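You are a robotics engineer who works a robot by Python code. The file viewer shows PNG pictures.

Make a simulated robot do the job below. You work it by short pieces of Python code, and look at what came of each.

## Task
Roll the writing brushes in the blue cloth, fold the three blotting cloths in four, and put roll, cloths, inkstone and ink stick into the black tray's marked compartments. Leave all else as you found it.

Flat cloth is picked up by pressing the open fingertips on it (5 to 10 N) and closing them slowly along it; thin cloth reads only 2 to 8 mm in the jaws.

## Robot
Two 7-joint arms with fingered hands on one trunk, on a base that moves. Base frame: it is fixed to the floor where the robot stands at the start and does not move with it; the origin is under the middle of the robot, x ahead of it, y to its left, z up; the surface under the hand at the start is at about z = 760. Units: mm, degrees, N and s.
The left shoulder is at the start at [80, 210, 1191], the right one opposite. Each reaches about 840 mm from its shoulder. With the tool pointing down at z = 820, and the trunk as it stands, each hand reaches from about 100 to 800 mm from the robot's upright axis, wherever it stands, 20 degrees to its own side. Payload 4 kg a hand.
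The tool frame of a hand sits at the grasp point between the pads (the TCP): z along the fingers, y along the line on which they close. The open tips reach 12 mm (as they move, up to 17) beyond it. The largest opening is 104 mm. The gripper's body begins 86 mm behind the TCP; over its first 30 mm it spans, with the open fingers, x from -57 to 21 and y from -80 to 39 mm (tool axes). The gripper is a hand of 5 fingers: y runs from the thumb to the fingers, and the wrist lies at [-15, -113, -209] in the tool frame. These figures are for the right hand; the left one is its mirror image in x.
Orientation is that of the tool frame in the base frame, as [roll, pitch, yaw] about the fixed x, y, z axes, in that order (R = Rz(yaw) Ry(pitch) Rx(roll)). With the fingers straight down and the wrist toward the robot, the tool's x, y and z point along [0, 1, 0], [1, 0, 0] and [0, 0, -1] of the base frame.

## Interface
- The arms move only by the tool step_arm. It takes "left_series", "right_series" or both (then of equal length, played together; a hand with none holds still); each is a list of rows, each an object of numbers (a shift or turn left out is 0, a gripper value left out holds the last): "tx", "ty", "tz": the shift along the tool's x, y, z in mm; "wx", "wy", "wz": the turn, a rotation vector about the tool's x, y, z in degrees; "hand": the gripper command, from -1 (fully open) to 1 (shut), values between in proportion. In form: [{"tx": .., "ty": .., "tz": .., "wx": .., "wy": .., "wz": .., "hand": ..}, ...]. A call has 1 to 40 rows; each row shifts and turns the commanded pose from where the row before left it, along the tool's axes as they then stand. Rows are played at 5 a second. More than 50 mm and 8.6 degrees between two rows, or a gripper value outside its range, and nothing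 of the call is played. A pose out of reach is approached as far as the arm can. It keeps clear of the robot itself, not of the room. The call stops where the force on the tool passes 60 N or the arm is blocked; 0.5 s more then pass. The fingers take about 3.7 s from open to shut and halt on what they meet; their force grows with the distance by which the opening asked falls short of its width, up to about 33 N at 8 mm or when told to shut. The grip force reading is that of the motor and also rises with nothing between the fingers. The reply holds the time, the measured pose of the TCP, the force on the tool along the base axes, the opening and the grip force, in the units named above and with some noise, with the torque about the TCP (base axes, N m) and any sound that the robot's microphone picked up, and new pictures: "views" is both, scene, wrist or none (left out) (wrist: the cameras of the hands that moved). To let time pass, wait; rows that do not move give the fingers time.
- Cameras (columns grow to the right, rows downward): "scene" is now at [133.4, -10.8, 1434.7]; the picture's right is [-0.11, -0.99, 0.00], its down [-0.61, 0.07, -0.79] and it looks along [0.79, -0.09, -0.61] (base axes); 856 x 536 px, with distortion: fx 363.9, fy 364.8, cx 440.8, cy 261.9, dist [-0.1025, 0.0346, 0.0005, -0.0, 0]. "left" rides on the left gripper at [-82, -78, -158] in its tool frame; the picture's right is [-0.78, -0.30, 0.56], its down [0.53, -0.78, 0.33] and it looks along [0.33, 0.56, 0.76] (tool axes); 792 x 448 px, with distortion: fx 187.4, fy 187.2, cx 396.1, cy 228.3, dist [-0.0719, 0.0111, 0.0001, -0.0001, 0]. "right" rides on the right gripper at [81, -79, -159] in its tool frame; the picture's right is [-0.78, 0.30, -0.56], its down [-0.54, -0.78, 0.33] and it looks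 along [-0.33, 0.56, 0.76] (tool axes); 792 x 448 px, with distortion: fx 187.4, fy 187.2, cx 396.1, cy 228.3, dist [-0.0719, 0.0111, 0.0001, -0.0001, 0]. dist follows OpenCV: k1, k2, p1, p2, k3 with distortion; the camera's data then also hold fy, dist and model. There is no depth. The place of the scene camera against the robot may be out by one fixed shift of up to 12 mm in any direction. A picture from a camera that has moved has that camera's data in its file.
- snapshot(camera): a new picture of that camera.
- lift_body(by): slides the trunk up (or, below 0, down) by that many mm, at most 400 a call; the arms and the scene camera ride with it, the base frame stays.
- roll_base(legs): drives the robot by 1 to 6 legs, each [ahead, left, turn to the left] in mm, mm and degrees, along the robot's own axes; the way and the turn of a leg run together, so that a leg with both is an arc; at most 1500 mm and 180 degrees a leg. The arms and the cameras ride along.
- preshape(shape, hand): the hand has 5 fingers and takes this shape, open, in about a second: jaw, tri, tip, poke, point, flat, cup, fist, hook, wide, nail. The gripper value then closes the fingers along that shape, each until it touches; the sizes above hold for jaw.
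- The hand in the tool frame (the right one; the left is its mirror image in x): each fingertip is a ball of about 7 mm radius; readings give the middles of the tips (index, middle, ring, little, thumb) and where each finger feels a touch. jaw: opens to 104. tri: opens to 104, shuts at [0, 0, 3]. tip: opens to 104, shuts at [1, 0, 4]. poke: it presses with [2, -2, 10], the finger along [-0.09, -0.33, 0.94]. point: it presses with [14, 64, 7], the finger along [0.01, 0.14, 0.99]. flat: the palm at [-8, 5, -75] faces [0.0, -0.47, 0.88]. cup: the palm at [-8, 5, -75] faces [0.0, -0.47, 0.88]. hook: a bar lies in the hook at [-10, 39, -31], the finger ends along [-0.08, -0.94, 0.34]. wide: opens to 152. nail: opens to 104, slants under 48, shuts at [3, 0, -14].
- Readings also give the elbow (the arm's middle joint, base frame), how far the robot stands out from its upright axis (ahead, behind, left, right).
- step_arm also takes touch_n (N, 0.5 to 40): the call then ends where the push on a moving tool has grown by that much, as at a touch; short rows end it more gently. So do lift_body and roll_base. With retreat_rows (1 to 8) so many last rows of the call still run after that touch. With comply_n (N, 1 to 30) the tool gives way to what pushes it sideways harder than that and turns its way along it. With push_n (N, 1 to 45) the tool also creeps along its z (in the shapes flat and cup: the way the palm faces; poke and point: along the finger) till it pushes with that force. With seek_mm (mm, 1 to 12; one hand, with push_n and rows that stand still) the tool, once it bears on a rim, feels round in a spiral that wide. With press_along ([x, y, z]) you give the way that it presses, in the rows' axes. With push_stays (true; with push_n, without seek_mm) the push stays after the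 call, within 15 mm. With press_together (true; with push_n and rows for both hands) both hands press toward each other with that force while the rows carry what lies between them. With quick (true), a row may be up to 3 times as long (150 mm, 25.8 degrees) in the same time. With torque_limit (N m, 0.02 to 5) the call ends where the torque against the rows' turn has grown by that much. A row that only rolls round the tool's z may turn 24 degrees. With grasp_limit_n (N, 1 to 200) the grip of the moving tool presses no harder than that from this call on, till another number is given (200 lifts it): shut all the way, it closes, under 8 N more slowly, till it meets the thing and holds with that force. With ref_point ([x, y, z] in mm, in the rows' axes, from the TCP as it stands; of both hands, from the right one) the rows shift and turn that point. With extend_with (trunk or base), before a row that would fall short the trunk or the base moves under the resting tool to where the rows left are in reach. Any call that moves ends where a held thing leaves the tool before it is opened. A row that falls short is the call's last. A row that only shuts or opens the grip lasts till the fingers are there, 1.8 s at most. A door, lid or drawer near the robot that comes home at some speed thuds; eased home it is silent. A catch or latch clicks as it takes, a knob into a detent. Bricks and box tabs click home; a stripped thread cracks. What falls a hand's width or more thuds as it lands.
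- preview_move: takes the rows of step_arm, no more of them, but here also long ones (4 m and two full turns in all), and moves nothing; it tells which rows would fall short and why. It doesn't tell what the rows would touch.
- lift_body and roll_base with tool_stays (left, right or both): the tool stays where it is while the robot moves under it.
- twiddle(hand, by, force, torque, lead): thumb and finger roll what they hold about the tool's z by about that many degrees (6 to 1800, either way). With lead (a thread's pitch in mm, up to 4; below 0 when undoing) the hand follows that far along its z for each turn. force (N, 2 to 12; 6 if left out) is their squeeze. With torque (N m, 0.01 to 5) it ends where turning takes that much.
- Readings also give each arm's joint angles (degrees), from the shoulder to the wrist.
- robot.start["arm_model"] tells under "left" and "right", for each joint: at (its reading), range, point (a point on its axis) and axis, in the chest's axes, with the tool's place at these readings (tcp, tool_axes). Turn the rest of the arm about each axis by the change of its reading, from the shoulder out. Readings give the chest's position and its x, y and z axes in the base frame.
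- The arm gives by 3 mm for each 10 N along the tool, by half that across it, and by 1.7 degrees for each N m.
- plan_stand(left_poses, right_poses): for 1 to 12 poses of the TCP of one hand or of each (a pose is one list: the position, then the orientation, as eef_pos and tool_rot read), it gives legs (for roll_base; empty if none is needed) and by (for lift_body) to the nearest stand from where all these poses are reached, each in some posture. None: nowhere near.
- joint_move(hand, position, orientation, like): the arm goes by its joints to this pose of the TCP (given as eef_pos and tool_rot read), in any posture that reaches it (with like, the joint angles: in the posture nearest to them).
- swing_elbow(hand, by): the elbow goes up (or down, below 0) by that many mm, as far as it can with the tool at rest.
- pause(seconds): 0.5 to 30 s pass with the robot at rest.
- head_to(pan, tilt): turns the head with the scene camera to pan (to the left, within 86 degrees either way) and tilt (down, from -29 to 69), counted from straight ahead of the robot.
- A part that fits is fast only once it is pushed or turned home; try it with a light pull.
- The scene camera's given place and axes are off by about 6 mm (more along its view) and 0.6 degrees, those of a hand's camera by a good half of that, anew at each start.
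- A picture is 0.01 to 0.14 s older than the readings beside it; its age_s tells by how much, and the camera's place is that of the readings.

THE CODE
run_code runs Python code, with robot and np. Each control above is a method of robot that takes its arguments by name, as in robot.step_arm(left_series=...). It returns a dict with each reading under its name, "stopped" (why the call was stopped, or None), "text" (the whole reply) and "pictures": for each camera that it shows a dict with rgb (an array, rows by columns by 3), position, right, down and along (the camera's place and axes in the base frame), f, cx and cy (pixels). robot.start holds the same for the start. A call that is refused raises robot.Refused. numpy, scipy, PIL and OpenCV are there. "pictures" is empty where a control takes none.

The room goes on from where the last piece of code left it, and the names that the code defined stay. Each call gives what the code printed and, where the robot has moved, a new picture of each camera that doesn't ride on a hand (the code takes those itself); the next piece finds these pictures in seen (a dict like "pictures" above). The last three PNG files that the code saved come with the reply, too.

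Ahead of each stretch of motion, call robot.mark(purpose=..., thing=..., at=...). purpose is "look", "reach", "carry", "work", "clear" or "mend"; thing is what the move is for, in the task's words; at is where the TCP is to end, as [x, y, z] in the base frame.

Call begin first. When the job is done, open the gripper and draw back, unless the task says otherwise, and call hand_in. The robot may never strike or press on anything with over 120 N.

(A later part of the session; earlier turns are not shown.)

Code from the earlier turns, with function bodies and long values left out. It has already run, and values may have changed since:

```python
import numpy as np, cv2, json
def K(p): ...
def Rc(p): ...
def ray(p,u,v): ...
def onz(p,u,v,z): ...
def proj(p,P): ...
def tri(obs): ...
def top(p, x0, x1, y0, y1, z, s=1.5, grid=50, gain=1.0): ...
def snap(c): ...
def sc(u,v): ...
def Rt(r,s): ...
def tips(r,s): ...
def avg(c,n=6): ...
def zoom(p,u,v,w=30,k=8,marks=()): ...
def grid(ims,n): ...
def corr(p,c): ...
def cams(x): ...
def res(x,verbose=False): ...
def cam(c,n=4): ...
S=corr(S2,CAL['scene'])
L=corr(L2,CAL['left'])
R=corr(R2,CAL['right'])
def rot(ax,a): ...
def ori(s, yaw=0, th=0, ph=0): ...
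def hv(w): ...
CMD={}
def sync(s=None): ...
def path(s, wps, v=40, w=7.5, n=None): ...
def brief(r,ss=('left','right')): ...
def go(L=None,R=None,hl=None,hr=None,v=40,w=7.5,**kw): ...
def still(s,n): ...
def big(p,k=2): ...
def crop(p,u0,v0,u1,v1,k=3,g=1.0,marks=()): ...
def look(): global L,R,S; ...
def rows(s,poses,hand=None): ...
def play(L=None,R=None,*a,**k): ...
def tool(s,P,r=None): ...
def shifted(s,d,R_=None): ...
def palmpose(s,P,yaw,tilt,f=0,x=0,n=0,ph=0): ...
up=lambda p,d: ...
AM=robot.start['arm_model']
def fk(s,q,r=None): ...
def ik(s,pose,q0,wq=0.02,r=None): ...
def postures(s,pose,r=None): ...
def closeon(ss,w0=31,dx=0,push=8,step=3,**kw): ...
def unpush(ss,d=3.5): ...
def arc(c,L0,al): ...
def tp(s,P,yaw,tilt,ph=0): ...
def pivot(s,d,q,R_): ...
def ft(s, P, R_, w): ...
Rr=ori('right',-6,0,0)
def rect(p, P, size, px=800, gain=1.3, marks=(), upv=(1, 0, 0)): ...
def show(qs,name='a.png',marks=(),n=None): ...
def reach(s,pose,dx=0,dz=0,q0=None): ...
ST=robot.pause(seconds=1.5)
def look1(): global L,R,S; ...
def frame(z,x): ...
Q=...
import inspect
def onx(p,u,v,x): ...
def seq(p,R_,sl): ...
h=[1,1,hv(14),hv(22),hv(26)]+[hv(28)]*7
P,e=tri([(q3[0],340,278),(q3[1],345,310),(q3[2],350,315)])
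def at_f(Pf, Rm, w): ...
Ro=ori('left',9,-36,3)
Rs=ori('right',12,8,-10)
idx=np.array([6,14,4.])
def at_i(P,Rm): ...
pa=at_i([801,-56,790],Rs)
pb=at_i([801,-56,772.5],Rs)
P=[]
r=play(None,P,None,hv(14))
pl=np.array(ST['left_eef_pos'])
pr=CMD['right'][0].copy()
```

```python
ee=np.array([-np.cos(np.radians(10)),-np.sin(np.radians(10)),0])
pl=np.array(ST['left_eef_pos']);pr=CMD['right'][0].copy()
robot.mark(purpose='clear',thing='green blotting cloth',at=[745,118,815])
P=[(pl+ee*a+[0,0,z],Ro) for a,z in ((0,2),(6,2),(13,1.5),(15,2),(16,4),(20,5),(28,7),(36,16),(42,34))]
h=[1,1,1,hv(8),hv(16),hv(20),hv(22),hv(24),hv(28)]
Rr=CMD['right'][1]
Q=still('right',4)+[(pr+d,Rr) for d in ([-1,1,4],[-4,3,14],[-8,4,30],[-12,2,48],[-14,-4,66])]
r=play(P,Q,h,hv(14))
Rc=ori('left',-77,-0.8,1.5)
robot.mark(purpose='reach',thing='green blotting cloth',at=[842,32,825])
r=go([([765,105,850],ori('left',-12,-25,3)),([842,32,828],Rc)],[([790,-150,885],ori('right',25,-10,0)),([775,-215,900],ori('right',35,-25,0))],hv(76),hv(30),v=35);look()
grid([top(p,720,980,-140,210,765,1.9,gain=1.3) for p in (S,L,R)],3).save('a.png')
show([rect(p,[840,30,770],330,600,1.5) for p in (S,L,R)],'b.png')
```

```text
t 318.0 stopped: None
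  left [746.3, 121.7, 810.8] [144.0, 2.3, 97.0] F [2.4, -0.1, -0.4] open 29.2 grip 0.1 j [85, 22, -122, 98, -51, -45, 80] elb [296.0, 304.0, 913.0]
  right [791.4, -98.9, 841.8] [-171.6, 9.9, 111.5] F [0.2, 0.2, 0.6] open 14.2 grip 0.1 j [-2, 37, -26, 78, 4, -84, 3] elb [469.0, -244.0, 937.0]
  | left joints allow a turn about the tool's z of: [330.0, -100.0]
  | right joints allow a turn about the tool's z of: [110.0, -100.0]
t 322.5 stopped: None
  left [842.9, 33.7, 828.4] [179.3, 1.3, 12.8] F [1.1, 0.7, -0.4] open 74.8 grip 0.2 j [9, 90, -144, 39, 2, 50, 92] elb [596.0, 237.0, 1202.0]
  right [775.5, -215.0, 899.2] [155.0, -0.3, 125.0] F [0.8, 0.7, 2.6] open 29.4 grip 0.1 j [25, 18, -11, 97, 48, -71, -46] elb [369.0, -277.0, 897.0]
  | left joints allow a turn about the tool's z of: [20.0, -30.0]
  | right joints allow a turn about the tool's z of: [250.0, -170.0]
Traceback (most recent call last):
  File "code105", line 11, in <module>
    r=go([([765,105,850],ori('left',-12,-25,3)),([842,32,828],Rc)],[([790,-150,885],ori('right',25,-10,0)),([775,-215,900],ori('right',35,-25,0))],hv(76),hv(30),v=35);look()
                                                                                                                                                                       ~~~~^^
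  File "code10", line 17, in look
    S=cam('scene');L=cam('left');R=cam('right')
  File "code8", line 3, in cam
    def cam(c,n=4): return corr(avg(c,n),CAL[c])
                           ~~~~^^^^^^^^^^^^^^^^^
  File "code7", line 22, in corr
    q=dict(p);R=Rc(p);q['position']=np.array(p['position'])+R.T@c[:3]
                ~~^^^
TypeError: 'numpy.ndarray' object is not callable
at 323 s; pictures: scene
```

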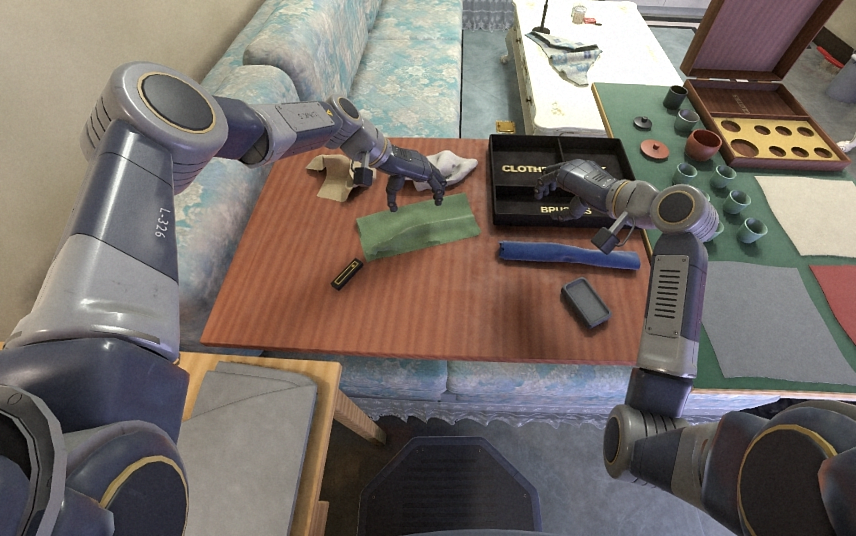

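```python
RC2=Rc
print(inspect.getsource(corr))
def Rc(p): return np.array([p['right'],p['down'],p['along']],float)
import types
fn=[k for k,v in globals().items() if isinstance(v,types.FunctionType)]
need=set()
def names(c):
    s=set(c.co_names)
    for k in c.co_consts:
        if isinstance(k,types.CodeType): s|=names(k)
    return s
for k in fn: need|=names(globals()[k].__code__)
print(fn);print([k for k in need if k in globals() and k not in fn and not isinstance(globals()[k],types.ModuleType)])
look()
grid([top(p,720,980,-140,210,765,1.9,gain=1.3) for p in (S,L,R)],3).save('a.png')
show([rect(p,[840,30,770],330,600,1.5) for p in (S,L,R)],'b.png')
```

```text
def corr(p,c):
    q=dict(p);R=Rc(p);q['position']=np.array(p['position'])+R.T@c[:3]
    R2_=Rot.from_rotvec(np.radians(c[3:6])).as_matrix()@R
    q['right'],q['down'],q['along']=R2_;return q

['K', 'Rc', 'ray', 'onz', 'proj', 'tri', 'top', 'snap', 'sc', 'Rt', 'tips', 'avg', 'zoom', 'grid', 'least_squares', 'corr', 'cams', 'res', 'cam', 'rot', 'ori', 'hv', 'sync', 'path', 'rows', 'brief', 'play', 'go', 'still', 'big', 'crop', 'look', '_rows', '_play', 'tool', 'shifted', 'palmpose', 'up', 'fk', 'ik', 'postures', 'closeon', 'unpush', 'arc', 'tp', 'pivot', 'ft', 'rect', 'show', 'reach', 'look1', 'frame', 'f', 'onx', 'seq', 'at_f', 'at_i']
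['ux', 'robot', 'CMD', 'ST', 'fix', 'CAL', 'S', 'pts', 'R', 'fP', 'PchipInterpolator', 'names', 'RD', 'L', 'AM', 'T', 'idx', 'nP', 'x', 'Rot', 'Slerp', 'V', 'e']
at 323 s; pictures: a.png, b.png
```

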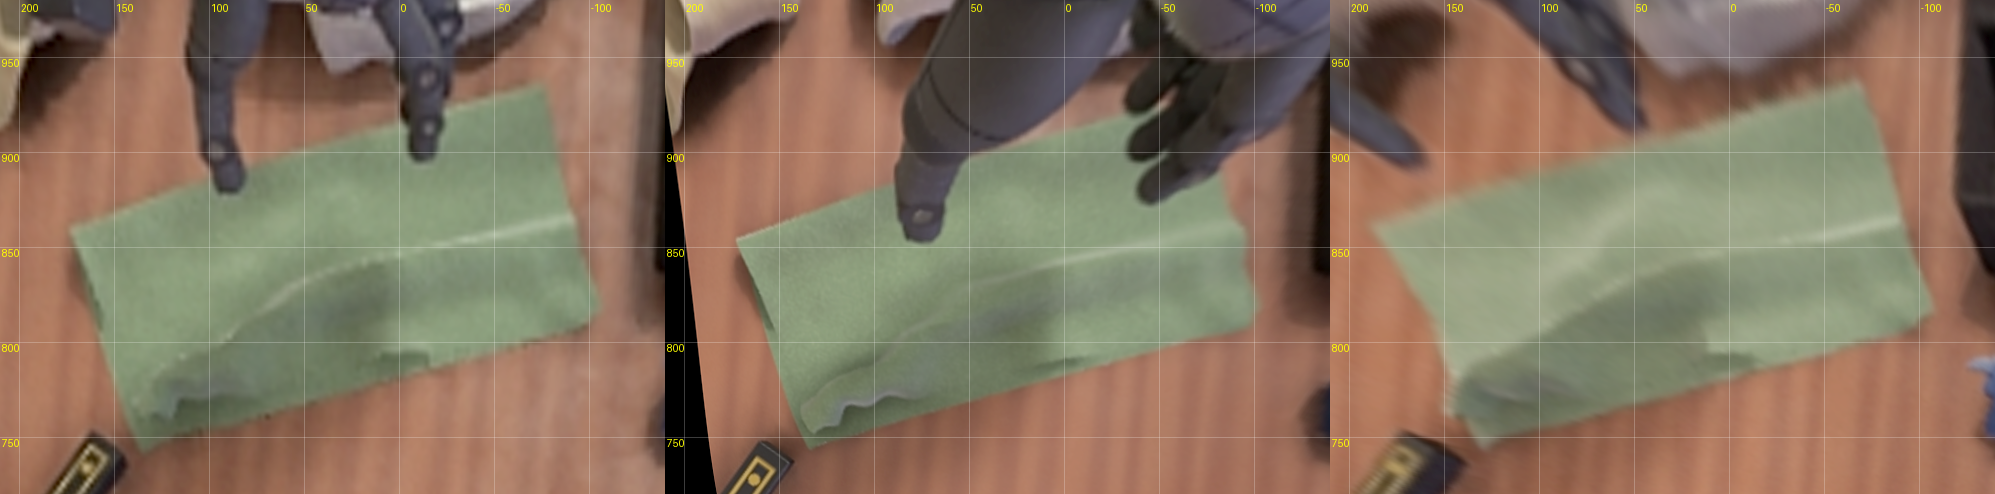

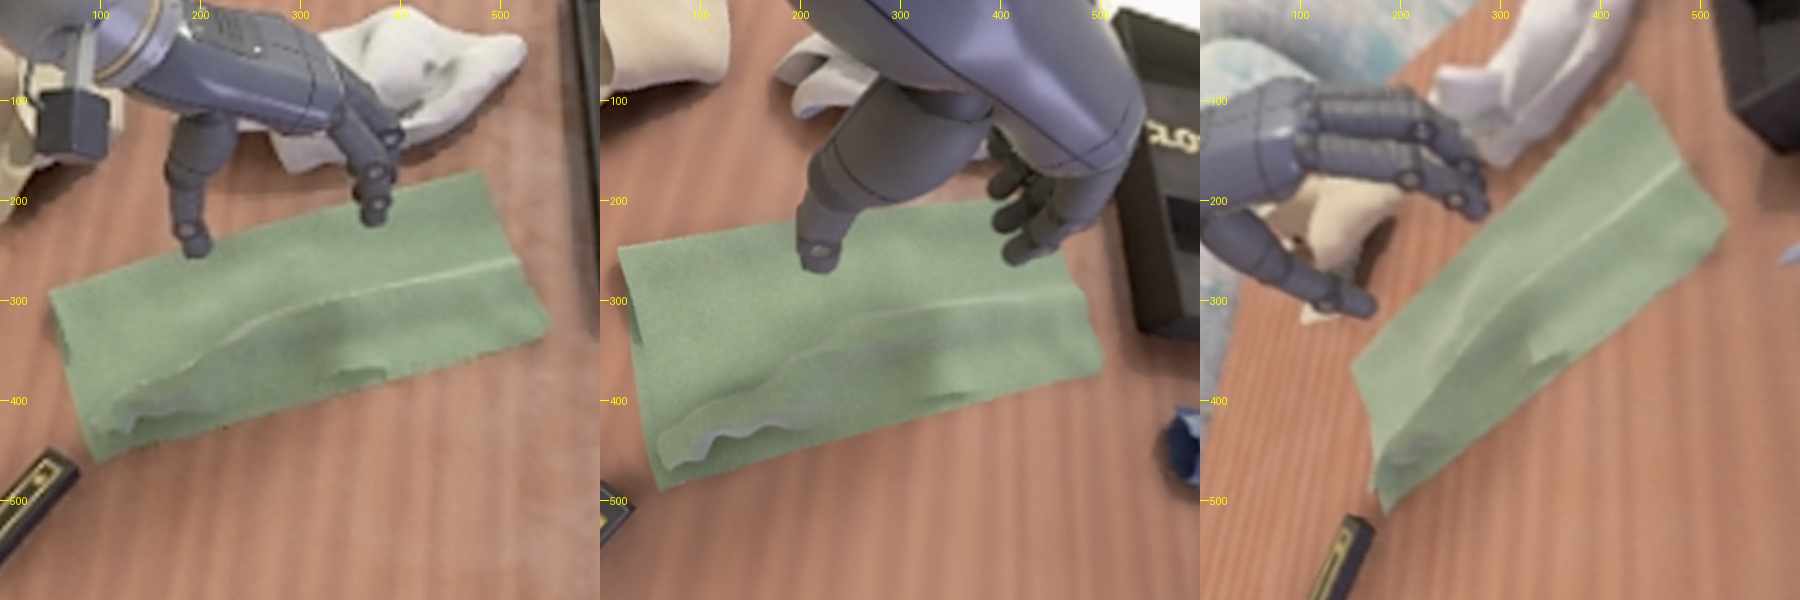

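```python
RC2=ori('left',-73.5,-1.0,1.5)
robot.mark(purpose='work',thing='green blotting cloth',at=[833,30,774])
r=go([([834,30.5,795],RC2),([833,30.5,778],RC2)],None,hv(60),v=18)
r=play(still('left',5),None,hv(60),push_n=9);unpush(['left']);print(np.round(tips(r,'left'),1))
r=closeon(['left'],58,push=9,step=4);look();print(np.round(tips(r,'left'),1))
grid([top(p,720,980,-140,210,765,1.9,gain=1.3) for p in (S,L,R)],3).save('a.png')
show([rect(p,[840,30,770],280,600,1.5) for p in (S,L,R)],'b.png')
```

```text
t 323.7 stopped: None
  left [834.1, 32.6, 777.9] [179.3, 1.1, 16.3] F [0.8, 1.0, -1.2] open 59.0 grip 0.1 j [12, 82, -134, 39, -11, 43, 96] elb [592.0, 252.0, 1159.0]
  | left joints allow a turn about the tool's z of: [20.0, -30.0]
t 325.2 stopped: None
  left [834.7, 31.8, 772.3] [179.6, 0.9, 16.4] F [0.5, 1.3, 11.0] open 60.8 grip 0.1 j [11, 81, -134, 37, -11, 44, 96] elb [592.0, 248.0, 1152.0]
  | left_mean force: [1.06, 0.98, 5.89]
  | right_mean force: [0.83, 0.57, 2.48]
  | left joints allow a turn about the tool's z of: [20.0, -30.0]
[[ 8.394e+02 -5.300e+00  7.686e+02]
 [ 8.565e+02 -6.000e-01  7.687e+02]
 [ 8.727e+02  3.800e+00  7.722e+02]
 [ 8.857e+02  9.500e+00  7.826e+02]
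 [ 8.239e+02  6.840e+01  7.683e+02]]
t 330.3 stopped: None
  left [835.0, 29.9, 771.1] [178.7, 1.3, 16.4] F [2.7, -1.3, 8.9] open 13.0 grip 12.3 j [11, 80, -134, 36, -11, 44, 95] elb [592.0, 249.0, 1149.0]
  | left_mean force: [2.39, -0.5, 8.6]
  | right_mean force: [0.88, 0.87, 2.37]
  | left joints allow a turn about the tool's z of: [20.0, -30.0]
[[832.4  16.6 768.6]
 [849.1  20.6 767.9]
 [863.6  26.7 770.1]
 [880.2  30.  782.7]
 [833.1  32.7 771.2]]
at 330 s; pictures: scene, a.png, b.png
```

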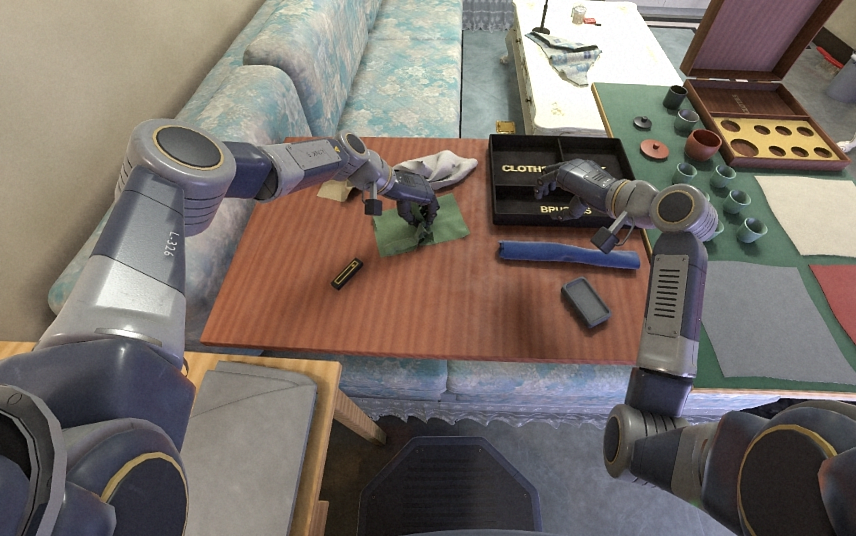

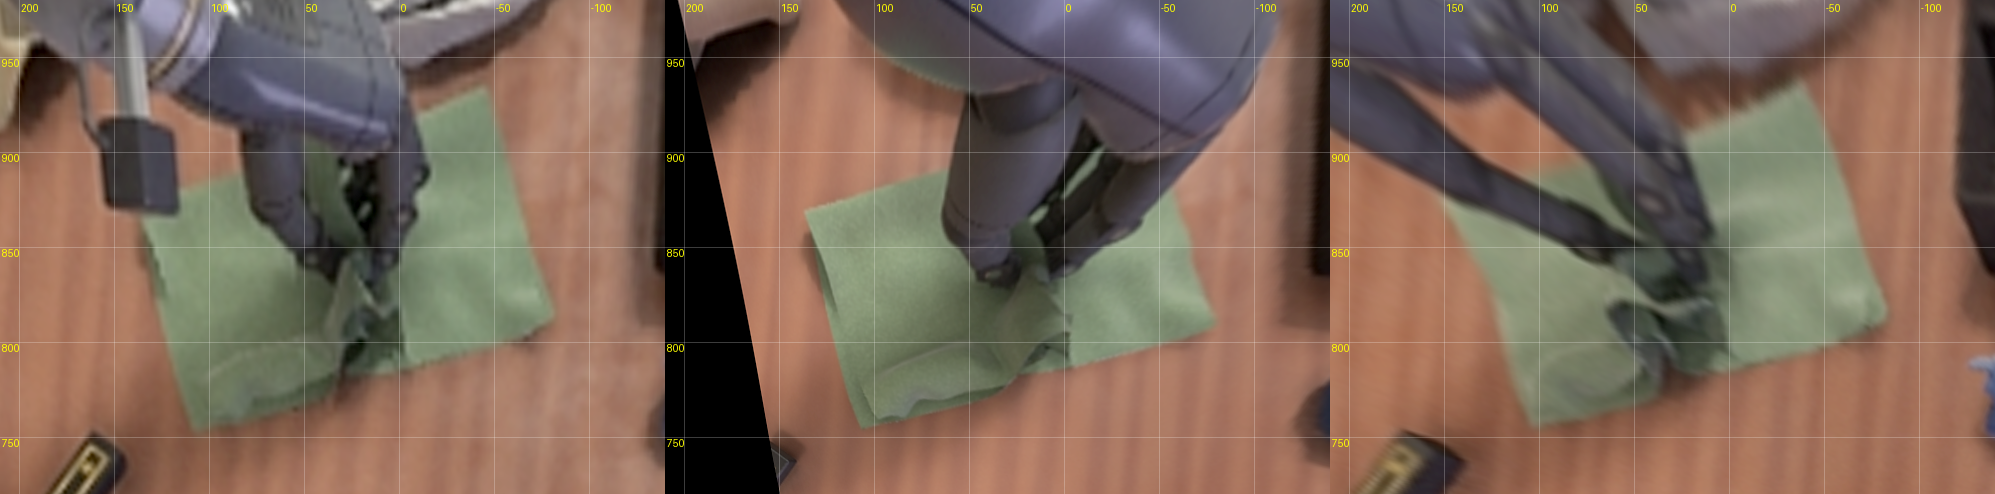

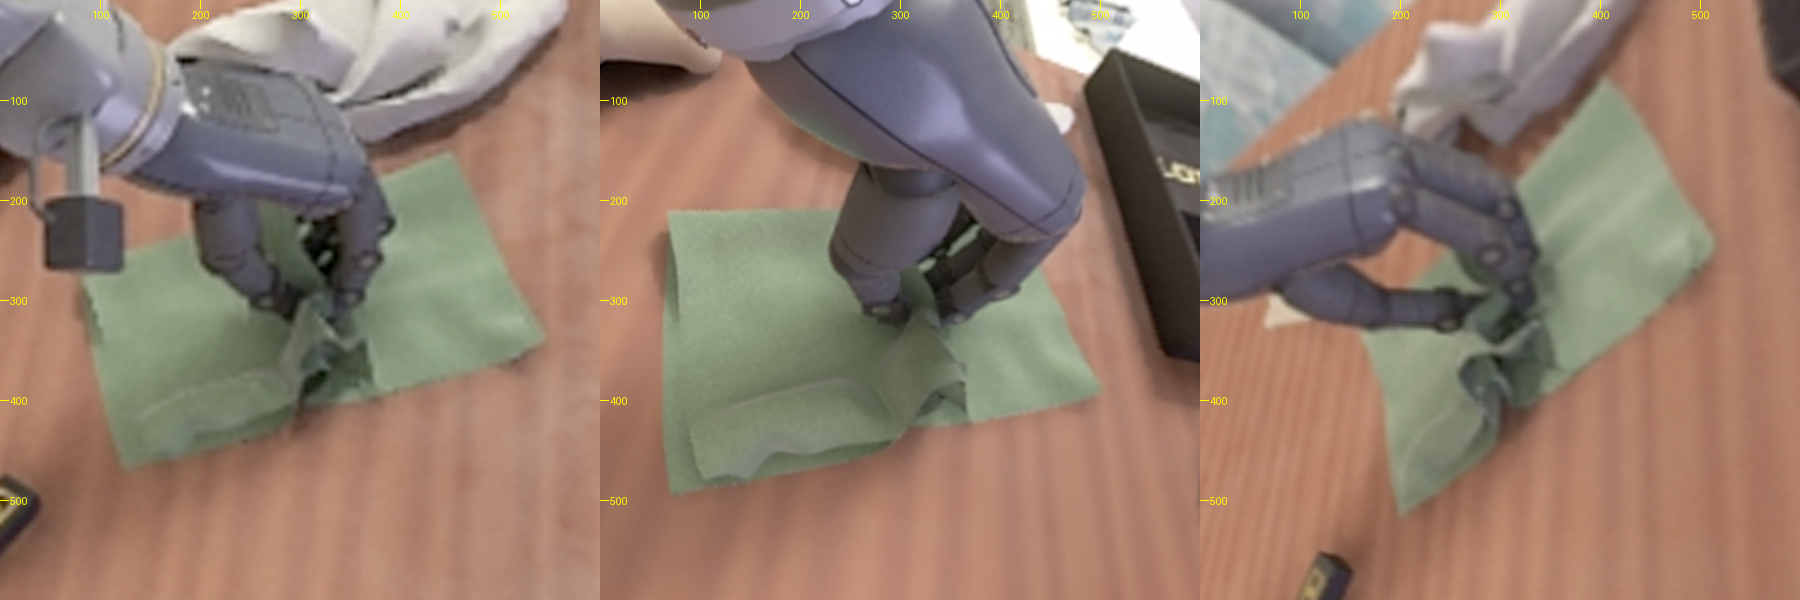

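```python
sync('left');p0=CMD['left'][0].copy()
robot.mark(purpose='work',thing='green blotting cloth',at=[835,30,905])
r=play([(p0+[0,0,z],RC2) for z in (4,12,24,38,54,70,86,102,116,127,133)],None,1);look()
show([rect(p,[835,30,860],260,600,1.5,upv=(0,0,1)) for p in (S,L,R)],'b.png')
```

```text
t 333.8 stopped: None
  left [834.0, 31.2, 897.9] [179.4, 1.5, 16.4] F [0.6, 1.2, -0.8] open 9.6 grip 12.1 j [17, 97, -128, 52, -19, 47, 110] elb [580.0, 280.0, 1237.0]
  | left joints allow a turn about the tool's z of: [30.0, -30.0]
at 334 s; pictures: scene, b.png
```

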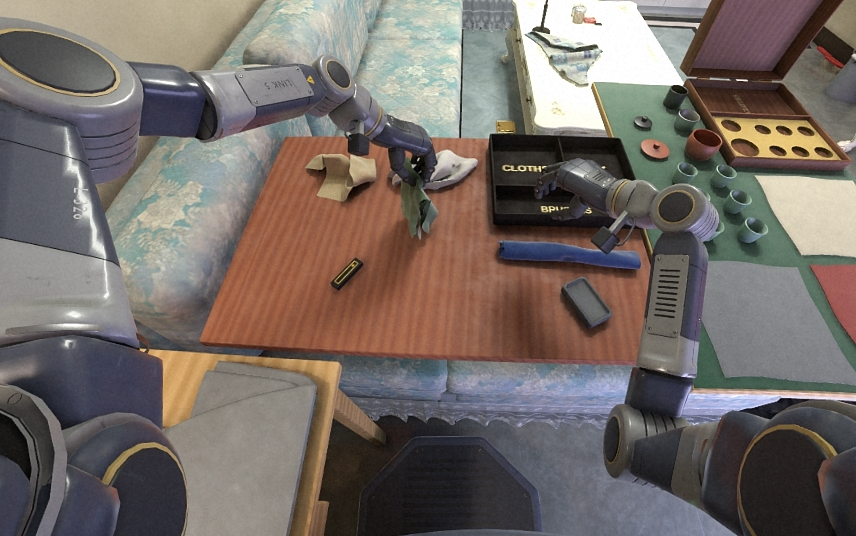

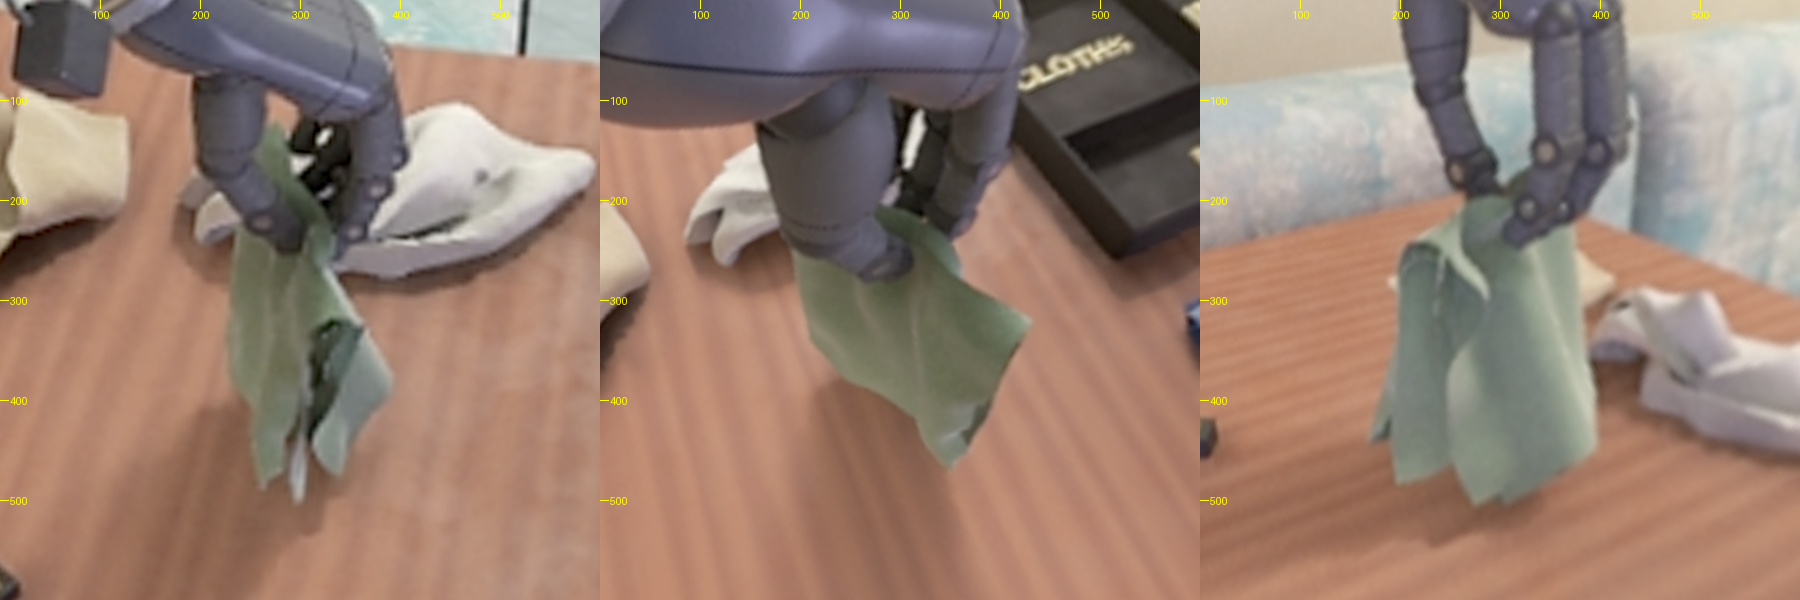

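```python
Ra=ori('left',-35,-5,1);Rb=ori('left',-5,-15,1);Rd=ori('left',0,-35,1)
robot.mark(purpose='work',thing='green blotting cloth',at=[648,325,783])
A=[([835,190,905],Ra),([805,315,893],Rb)]
B=[([760,325,866],ori('left',0,-22,1)),([700,325,820],ori('left',0,-30,1)),([648,325,783],Rd)]
print(reach('left',(np.array([648,325,783.]),Rd)),reach('left',(np.array([590,325,800.]),Rd)))
r=go(A,None,1,v=32);look()
show([rect(p,[805,315,850],260,600,1.5,upv=(0,0,1)) for p in (S,L,R)],'a.png')
```

```text
([99, 69, -145, 98, -83, -35, 147], np.float64(0.0), [246, 459, 1092]) ([105, 77, -145, 106, -81, -27, 146], np.float64(28.6), [215, 462, 1135])
t 339.7 stopped: None
  left [804.5, 316.2, 889.3] [165.2, 0.4, 84.8] F [1.6, 1.3, 0.5] open 9.6 grip 11.6 j [42, 29, -22, 90, -149, 68, 158] elb [391.0, 271.0, 914.0]
  | left joints allow a turn about the tool's z of: [360.0, -10.0]
at 341 s; pictures: scene, a.png
```

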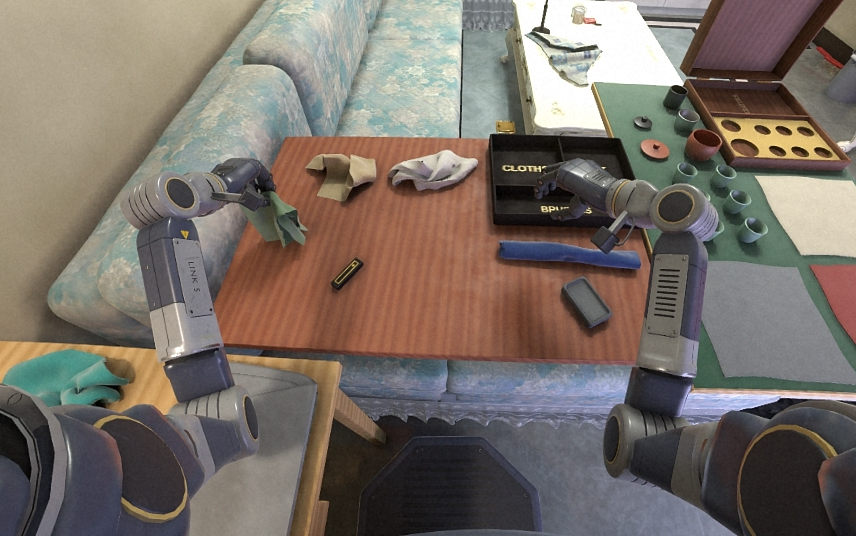

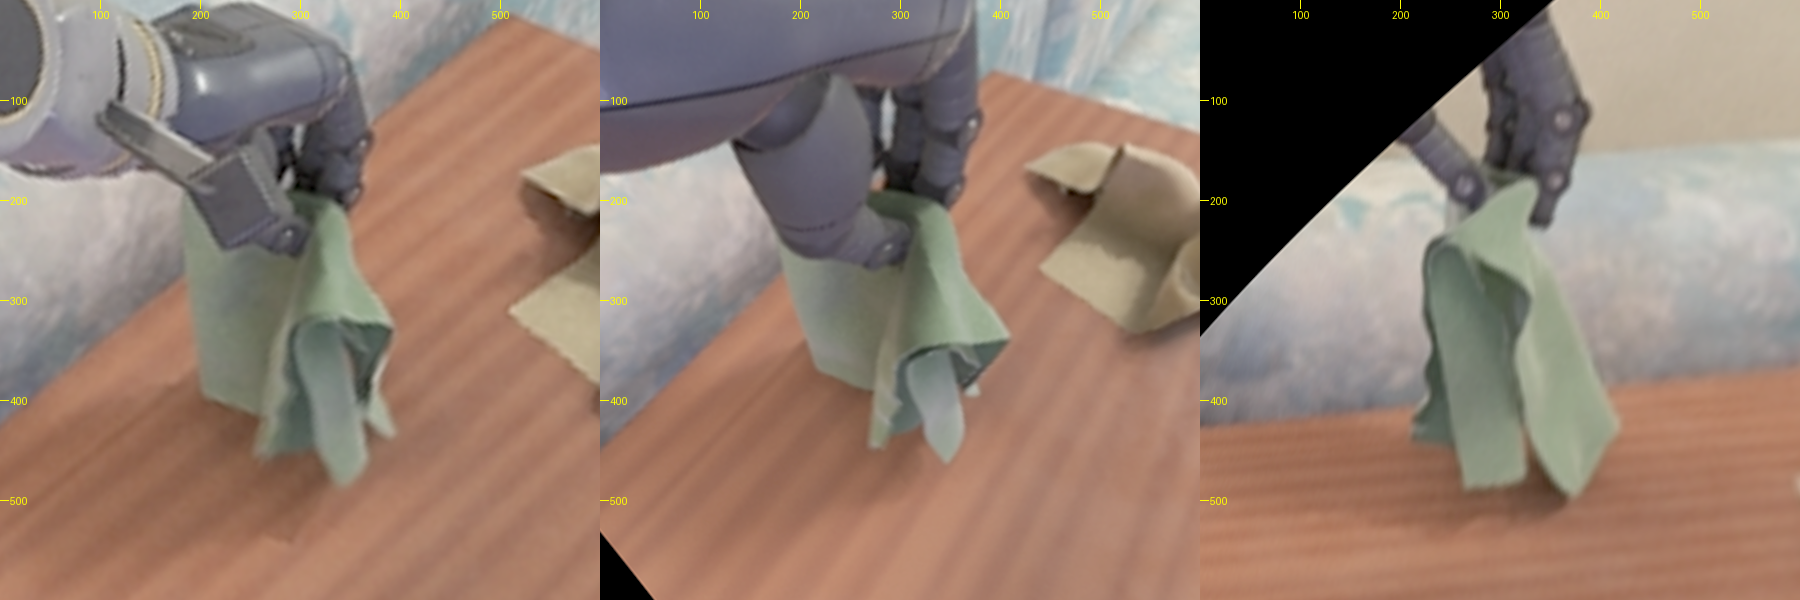

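```python
print(AM['left']['range'] if 'left' in AM else AM.keys())
B=[([765,322,868],ori('left',-3,-20,1)),([712,325,822],ori('left',0,-27,1)),([660,325,784],ori('left',0,-32,1)),([610,325,790],ori('left',0,-30,1))]
r=go(B,None,1,v=20,prev=True)
q=np.array(ST['left_joint angles'])
for p,Rm in B:
    o=reach('left',(np.array(p,float),Rm),q0=q);print(o);q=np.array(o[0],float)
```

```text
[[-107.0, 107.0], [-66.0, 124.0], [-147.0, 147.0], [2.0, 147.0], [-164.0, 164.0], [-115.0, 115.0], [-172.0, 172.0]]
every row is in reach
left fingertips at the last pose, as now bent (base frame): [[621.0, 321.0, 790.0], [621.0, 338.0, 790.0], [616.0, 354.0, 790.0], [612.0, 370.0, 802.0], [606.0, 327.0, 785.0]]
([47, 17, -20, 96, -146, 62, 150], np.float64(0.0), [344, 234, 894])
([52, 0, -15, 100, -135, 52, 130], np.float64(0.0), [285, 165, 886])
([57, -11, -8, 98, -116, 52, 104], np.float64(0.0), [257, 116, 896])
([59, -17, -1, 105, -116, 61, 102], np.float64(0.0), [248, 89, 905])
at 341 s; pictures: scene
```

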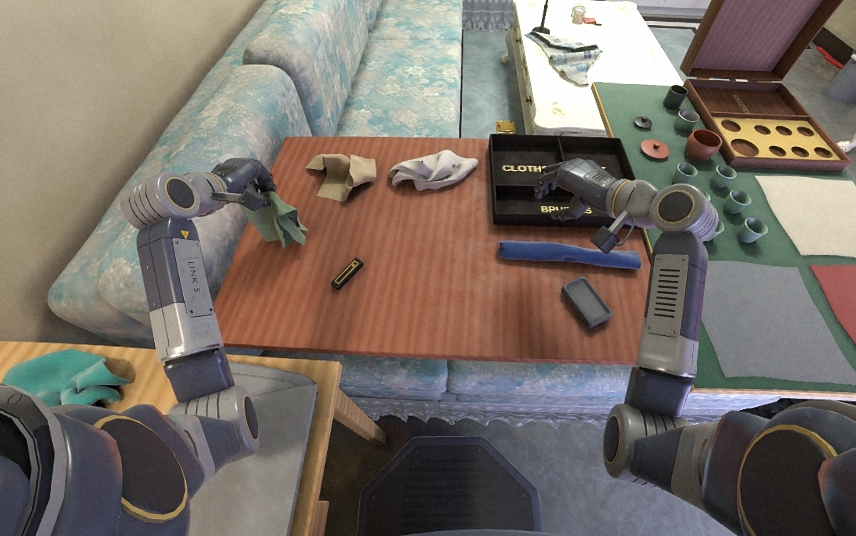

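```python
r=go(B[:3],None,1,v=20);look()
grid([top(p,580,840,200,450,766,2.4,gain=1.3) for p in (S,L,R)],3).save('a.png')
show([rect(p,[700,320,775],240,600,1.5) for p in (S,L,R)],'b.png')
```

```text
t 343.5 stopped: None
  left [658.5, 326.7, 781.3] [148.1, 0.3, 89.5] F [1.9, 0.0, 1.5] open 9.6 grip 11.8 j [58, -12, -8, 98, -116, 52, 103] elb [257.0, 114.0, 896.0]
  | left joints allow a turn about the tool's z of: [270.0, -40.0]
at 343 s; pictures: scene, a.png, b.png
```

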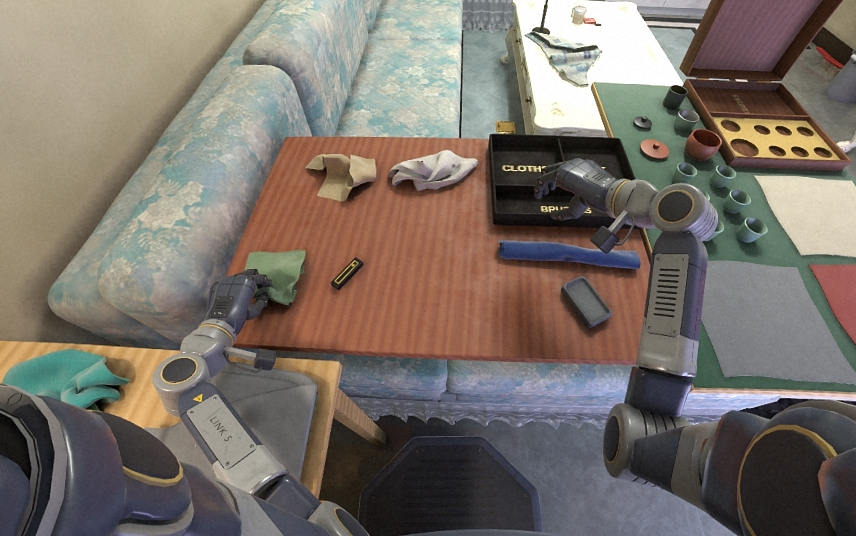

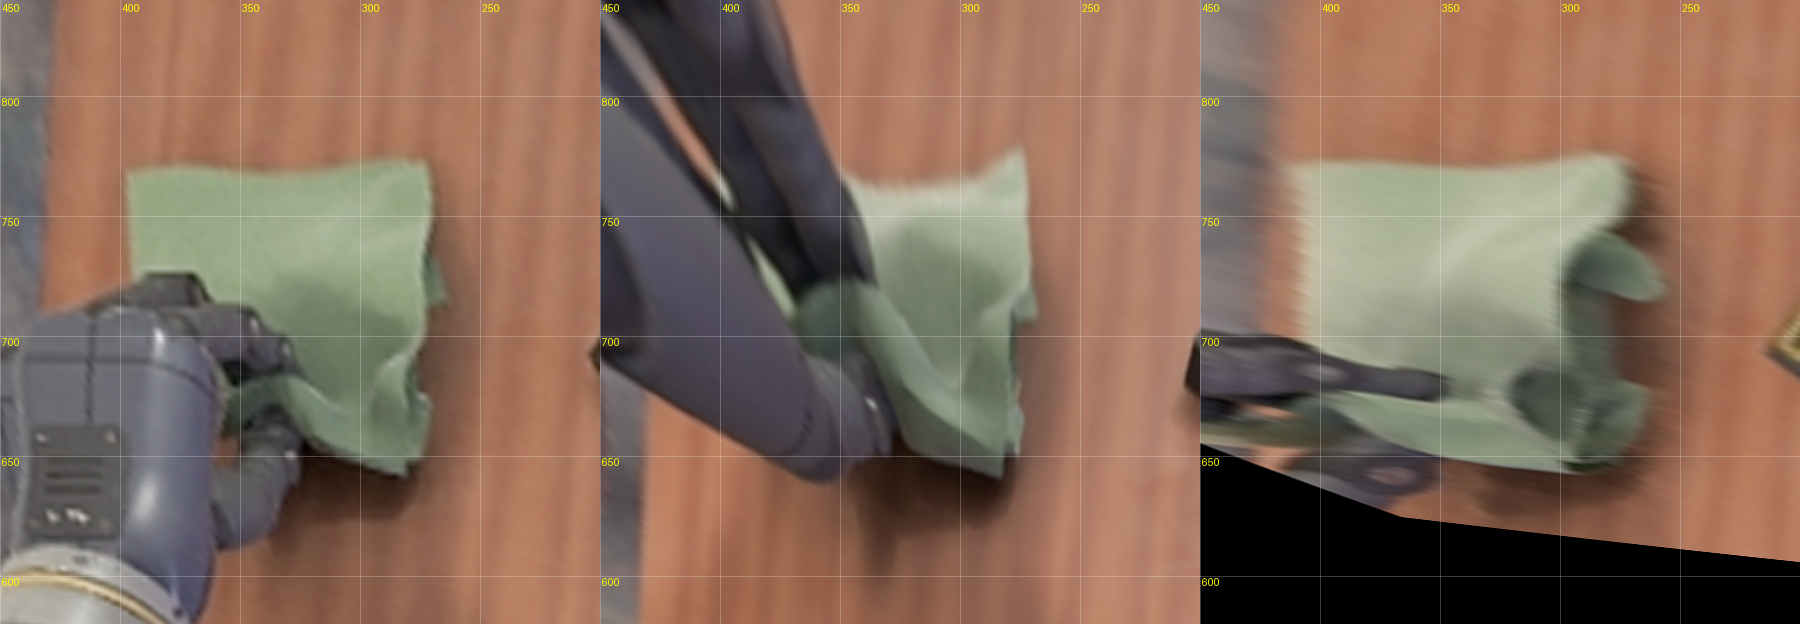

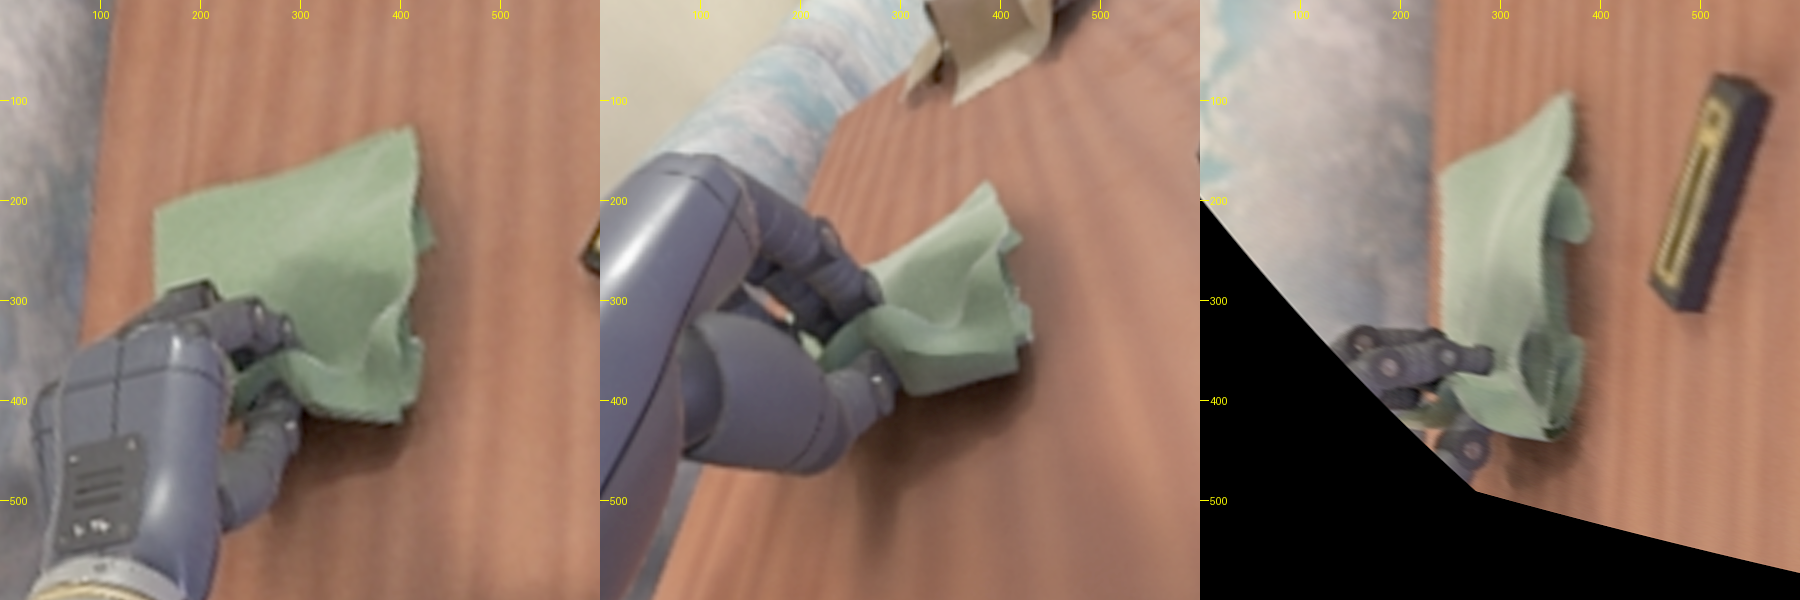

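```python
S=cam('scene',8);L=cam('left',8);R=cam('right',8)
q2=[rect(p,[715,280,772],150,640,1.5,upv=(0,0,1)) for p in (S,L,R)]
show(q2)
```

```text
at 343 s; pictures: a.png
```

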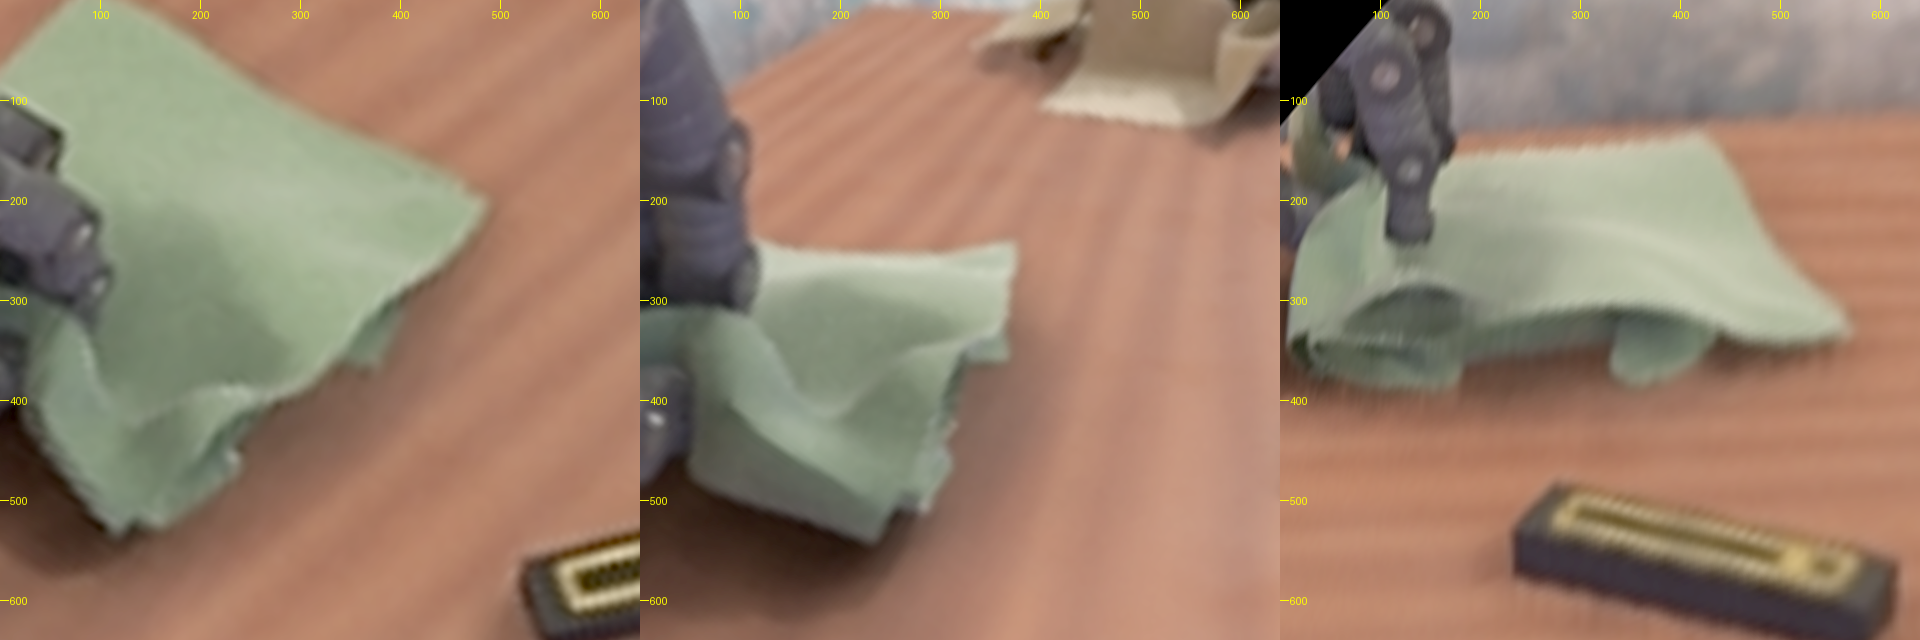

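```python
r=go([([615,326,784],ori('left',0,-31,1))],None,1,v=14);S=cam('scene',6);L=cam('left',6);R=cam('right',6)
q2=[rect(p,[670,290,772],170,640,1.5,upv=(0,0,1)) for p in (S,L,R)]
show(q2)
```

```text
t 344.9 stopped: None
  left [614.3, 327.2, 781.0] [149.2, 0.2, 89.6] F [1.0, 0.9, -0.3] open 9.6 grip 12.1 j [59, -16, -2, 102, -114, 59, 99] elb [248.0, 90.0, 904.0]
  | left joints allow a turn about the tool's z of: [270.0, -60.0]
at 345 s; pictures: scene, a.png
```

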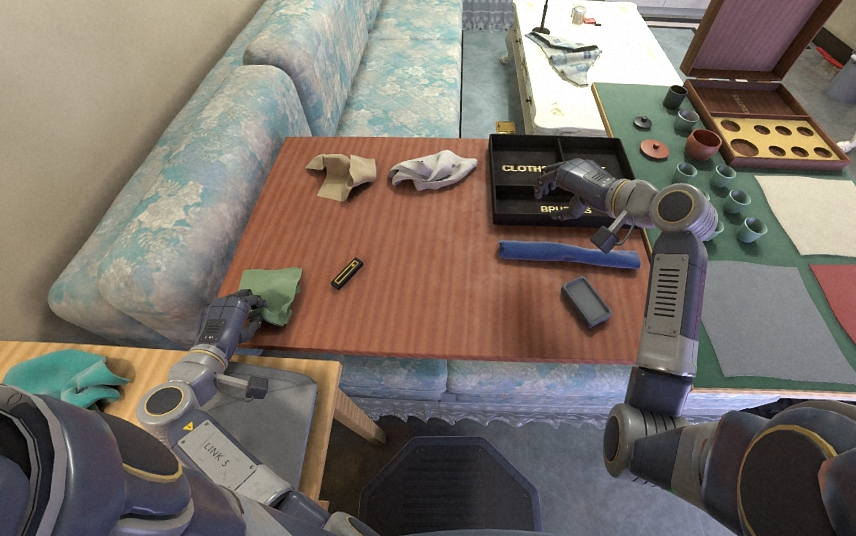

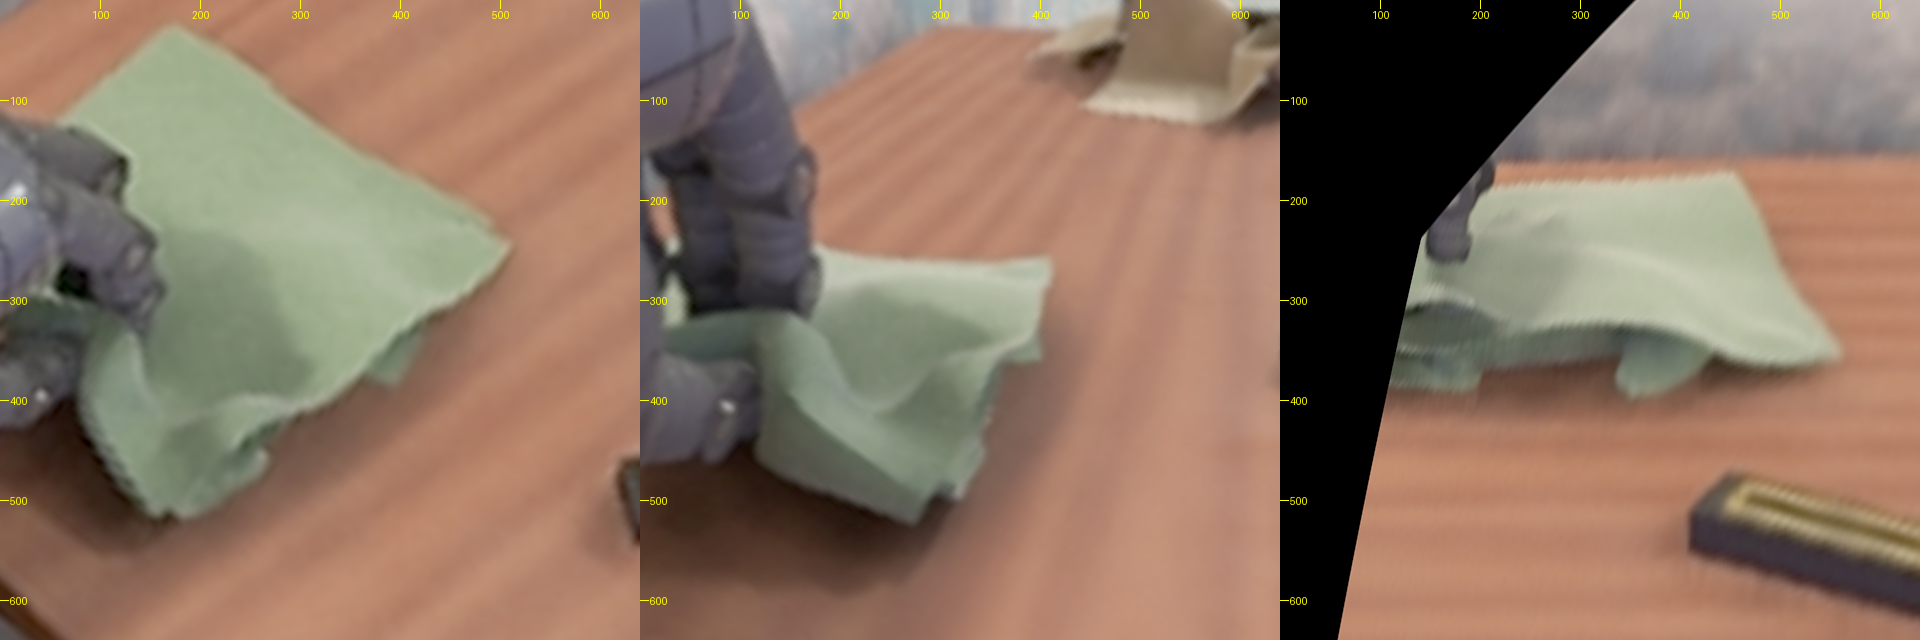

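```python
pl=CMD['left'][0].copy();Rq=CMD['left'][1]
robot.mark(purpose='clear',thing='green blotting cloth',at=[600,325,860])
P=[(pl+d,Rq) for d in ([0,0,-1],[0,0,1],[-3,0,3],[-10,0,6],[-18,0,14],[-22,0,32],[-18,0,56],[-10,0,78])]
r=play(P,None,[hv(12),hv(20),hv(28),hv(32)]);look()
grid([top(p,540,800,200,450,768,2.4,gain=1.3) for p in (S,L)],2).save('a.png')
qb=[rect(p,[1000,235,780],260,640,1.2) for p in (S,L,R)];show(qb,'b.png')
```

```text
t 347.5 stopped: None
  left [604.3, 327.8, 858.4] [149.2, 0.3, 89.6] F [1.9, 0.7, 0.4] open 30.8 grip 0.1 j [61, -15, -1, 116, -120, 68, 113] elb [253.0, 94.0, 903.0]
  | left joints allow a turn about the tool's z of: [280.0, -50.0]
at 348 s; pictures: scene, a.png, b.png
```

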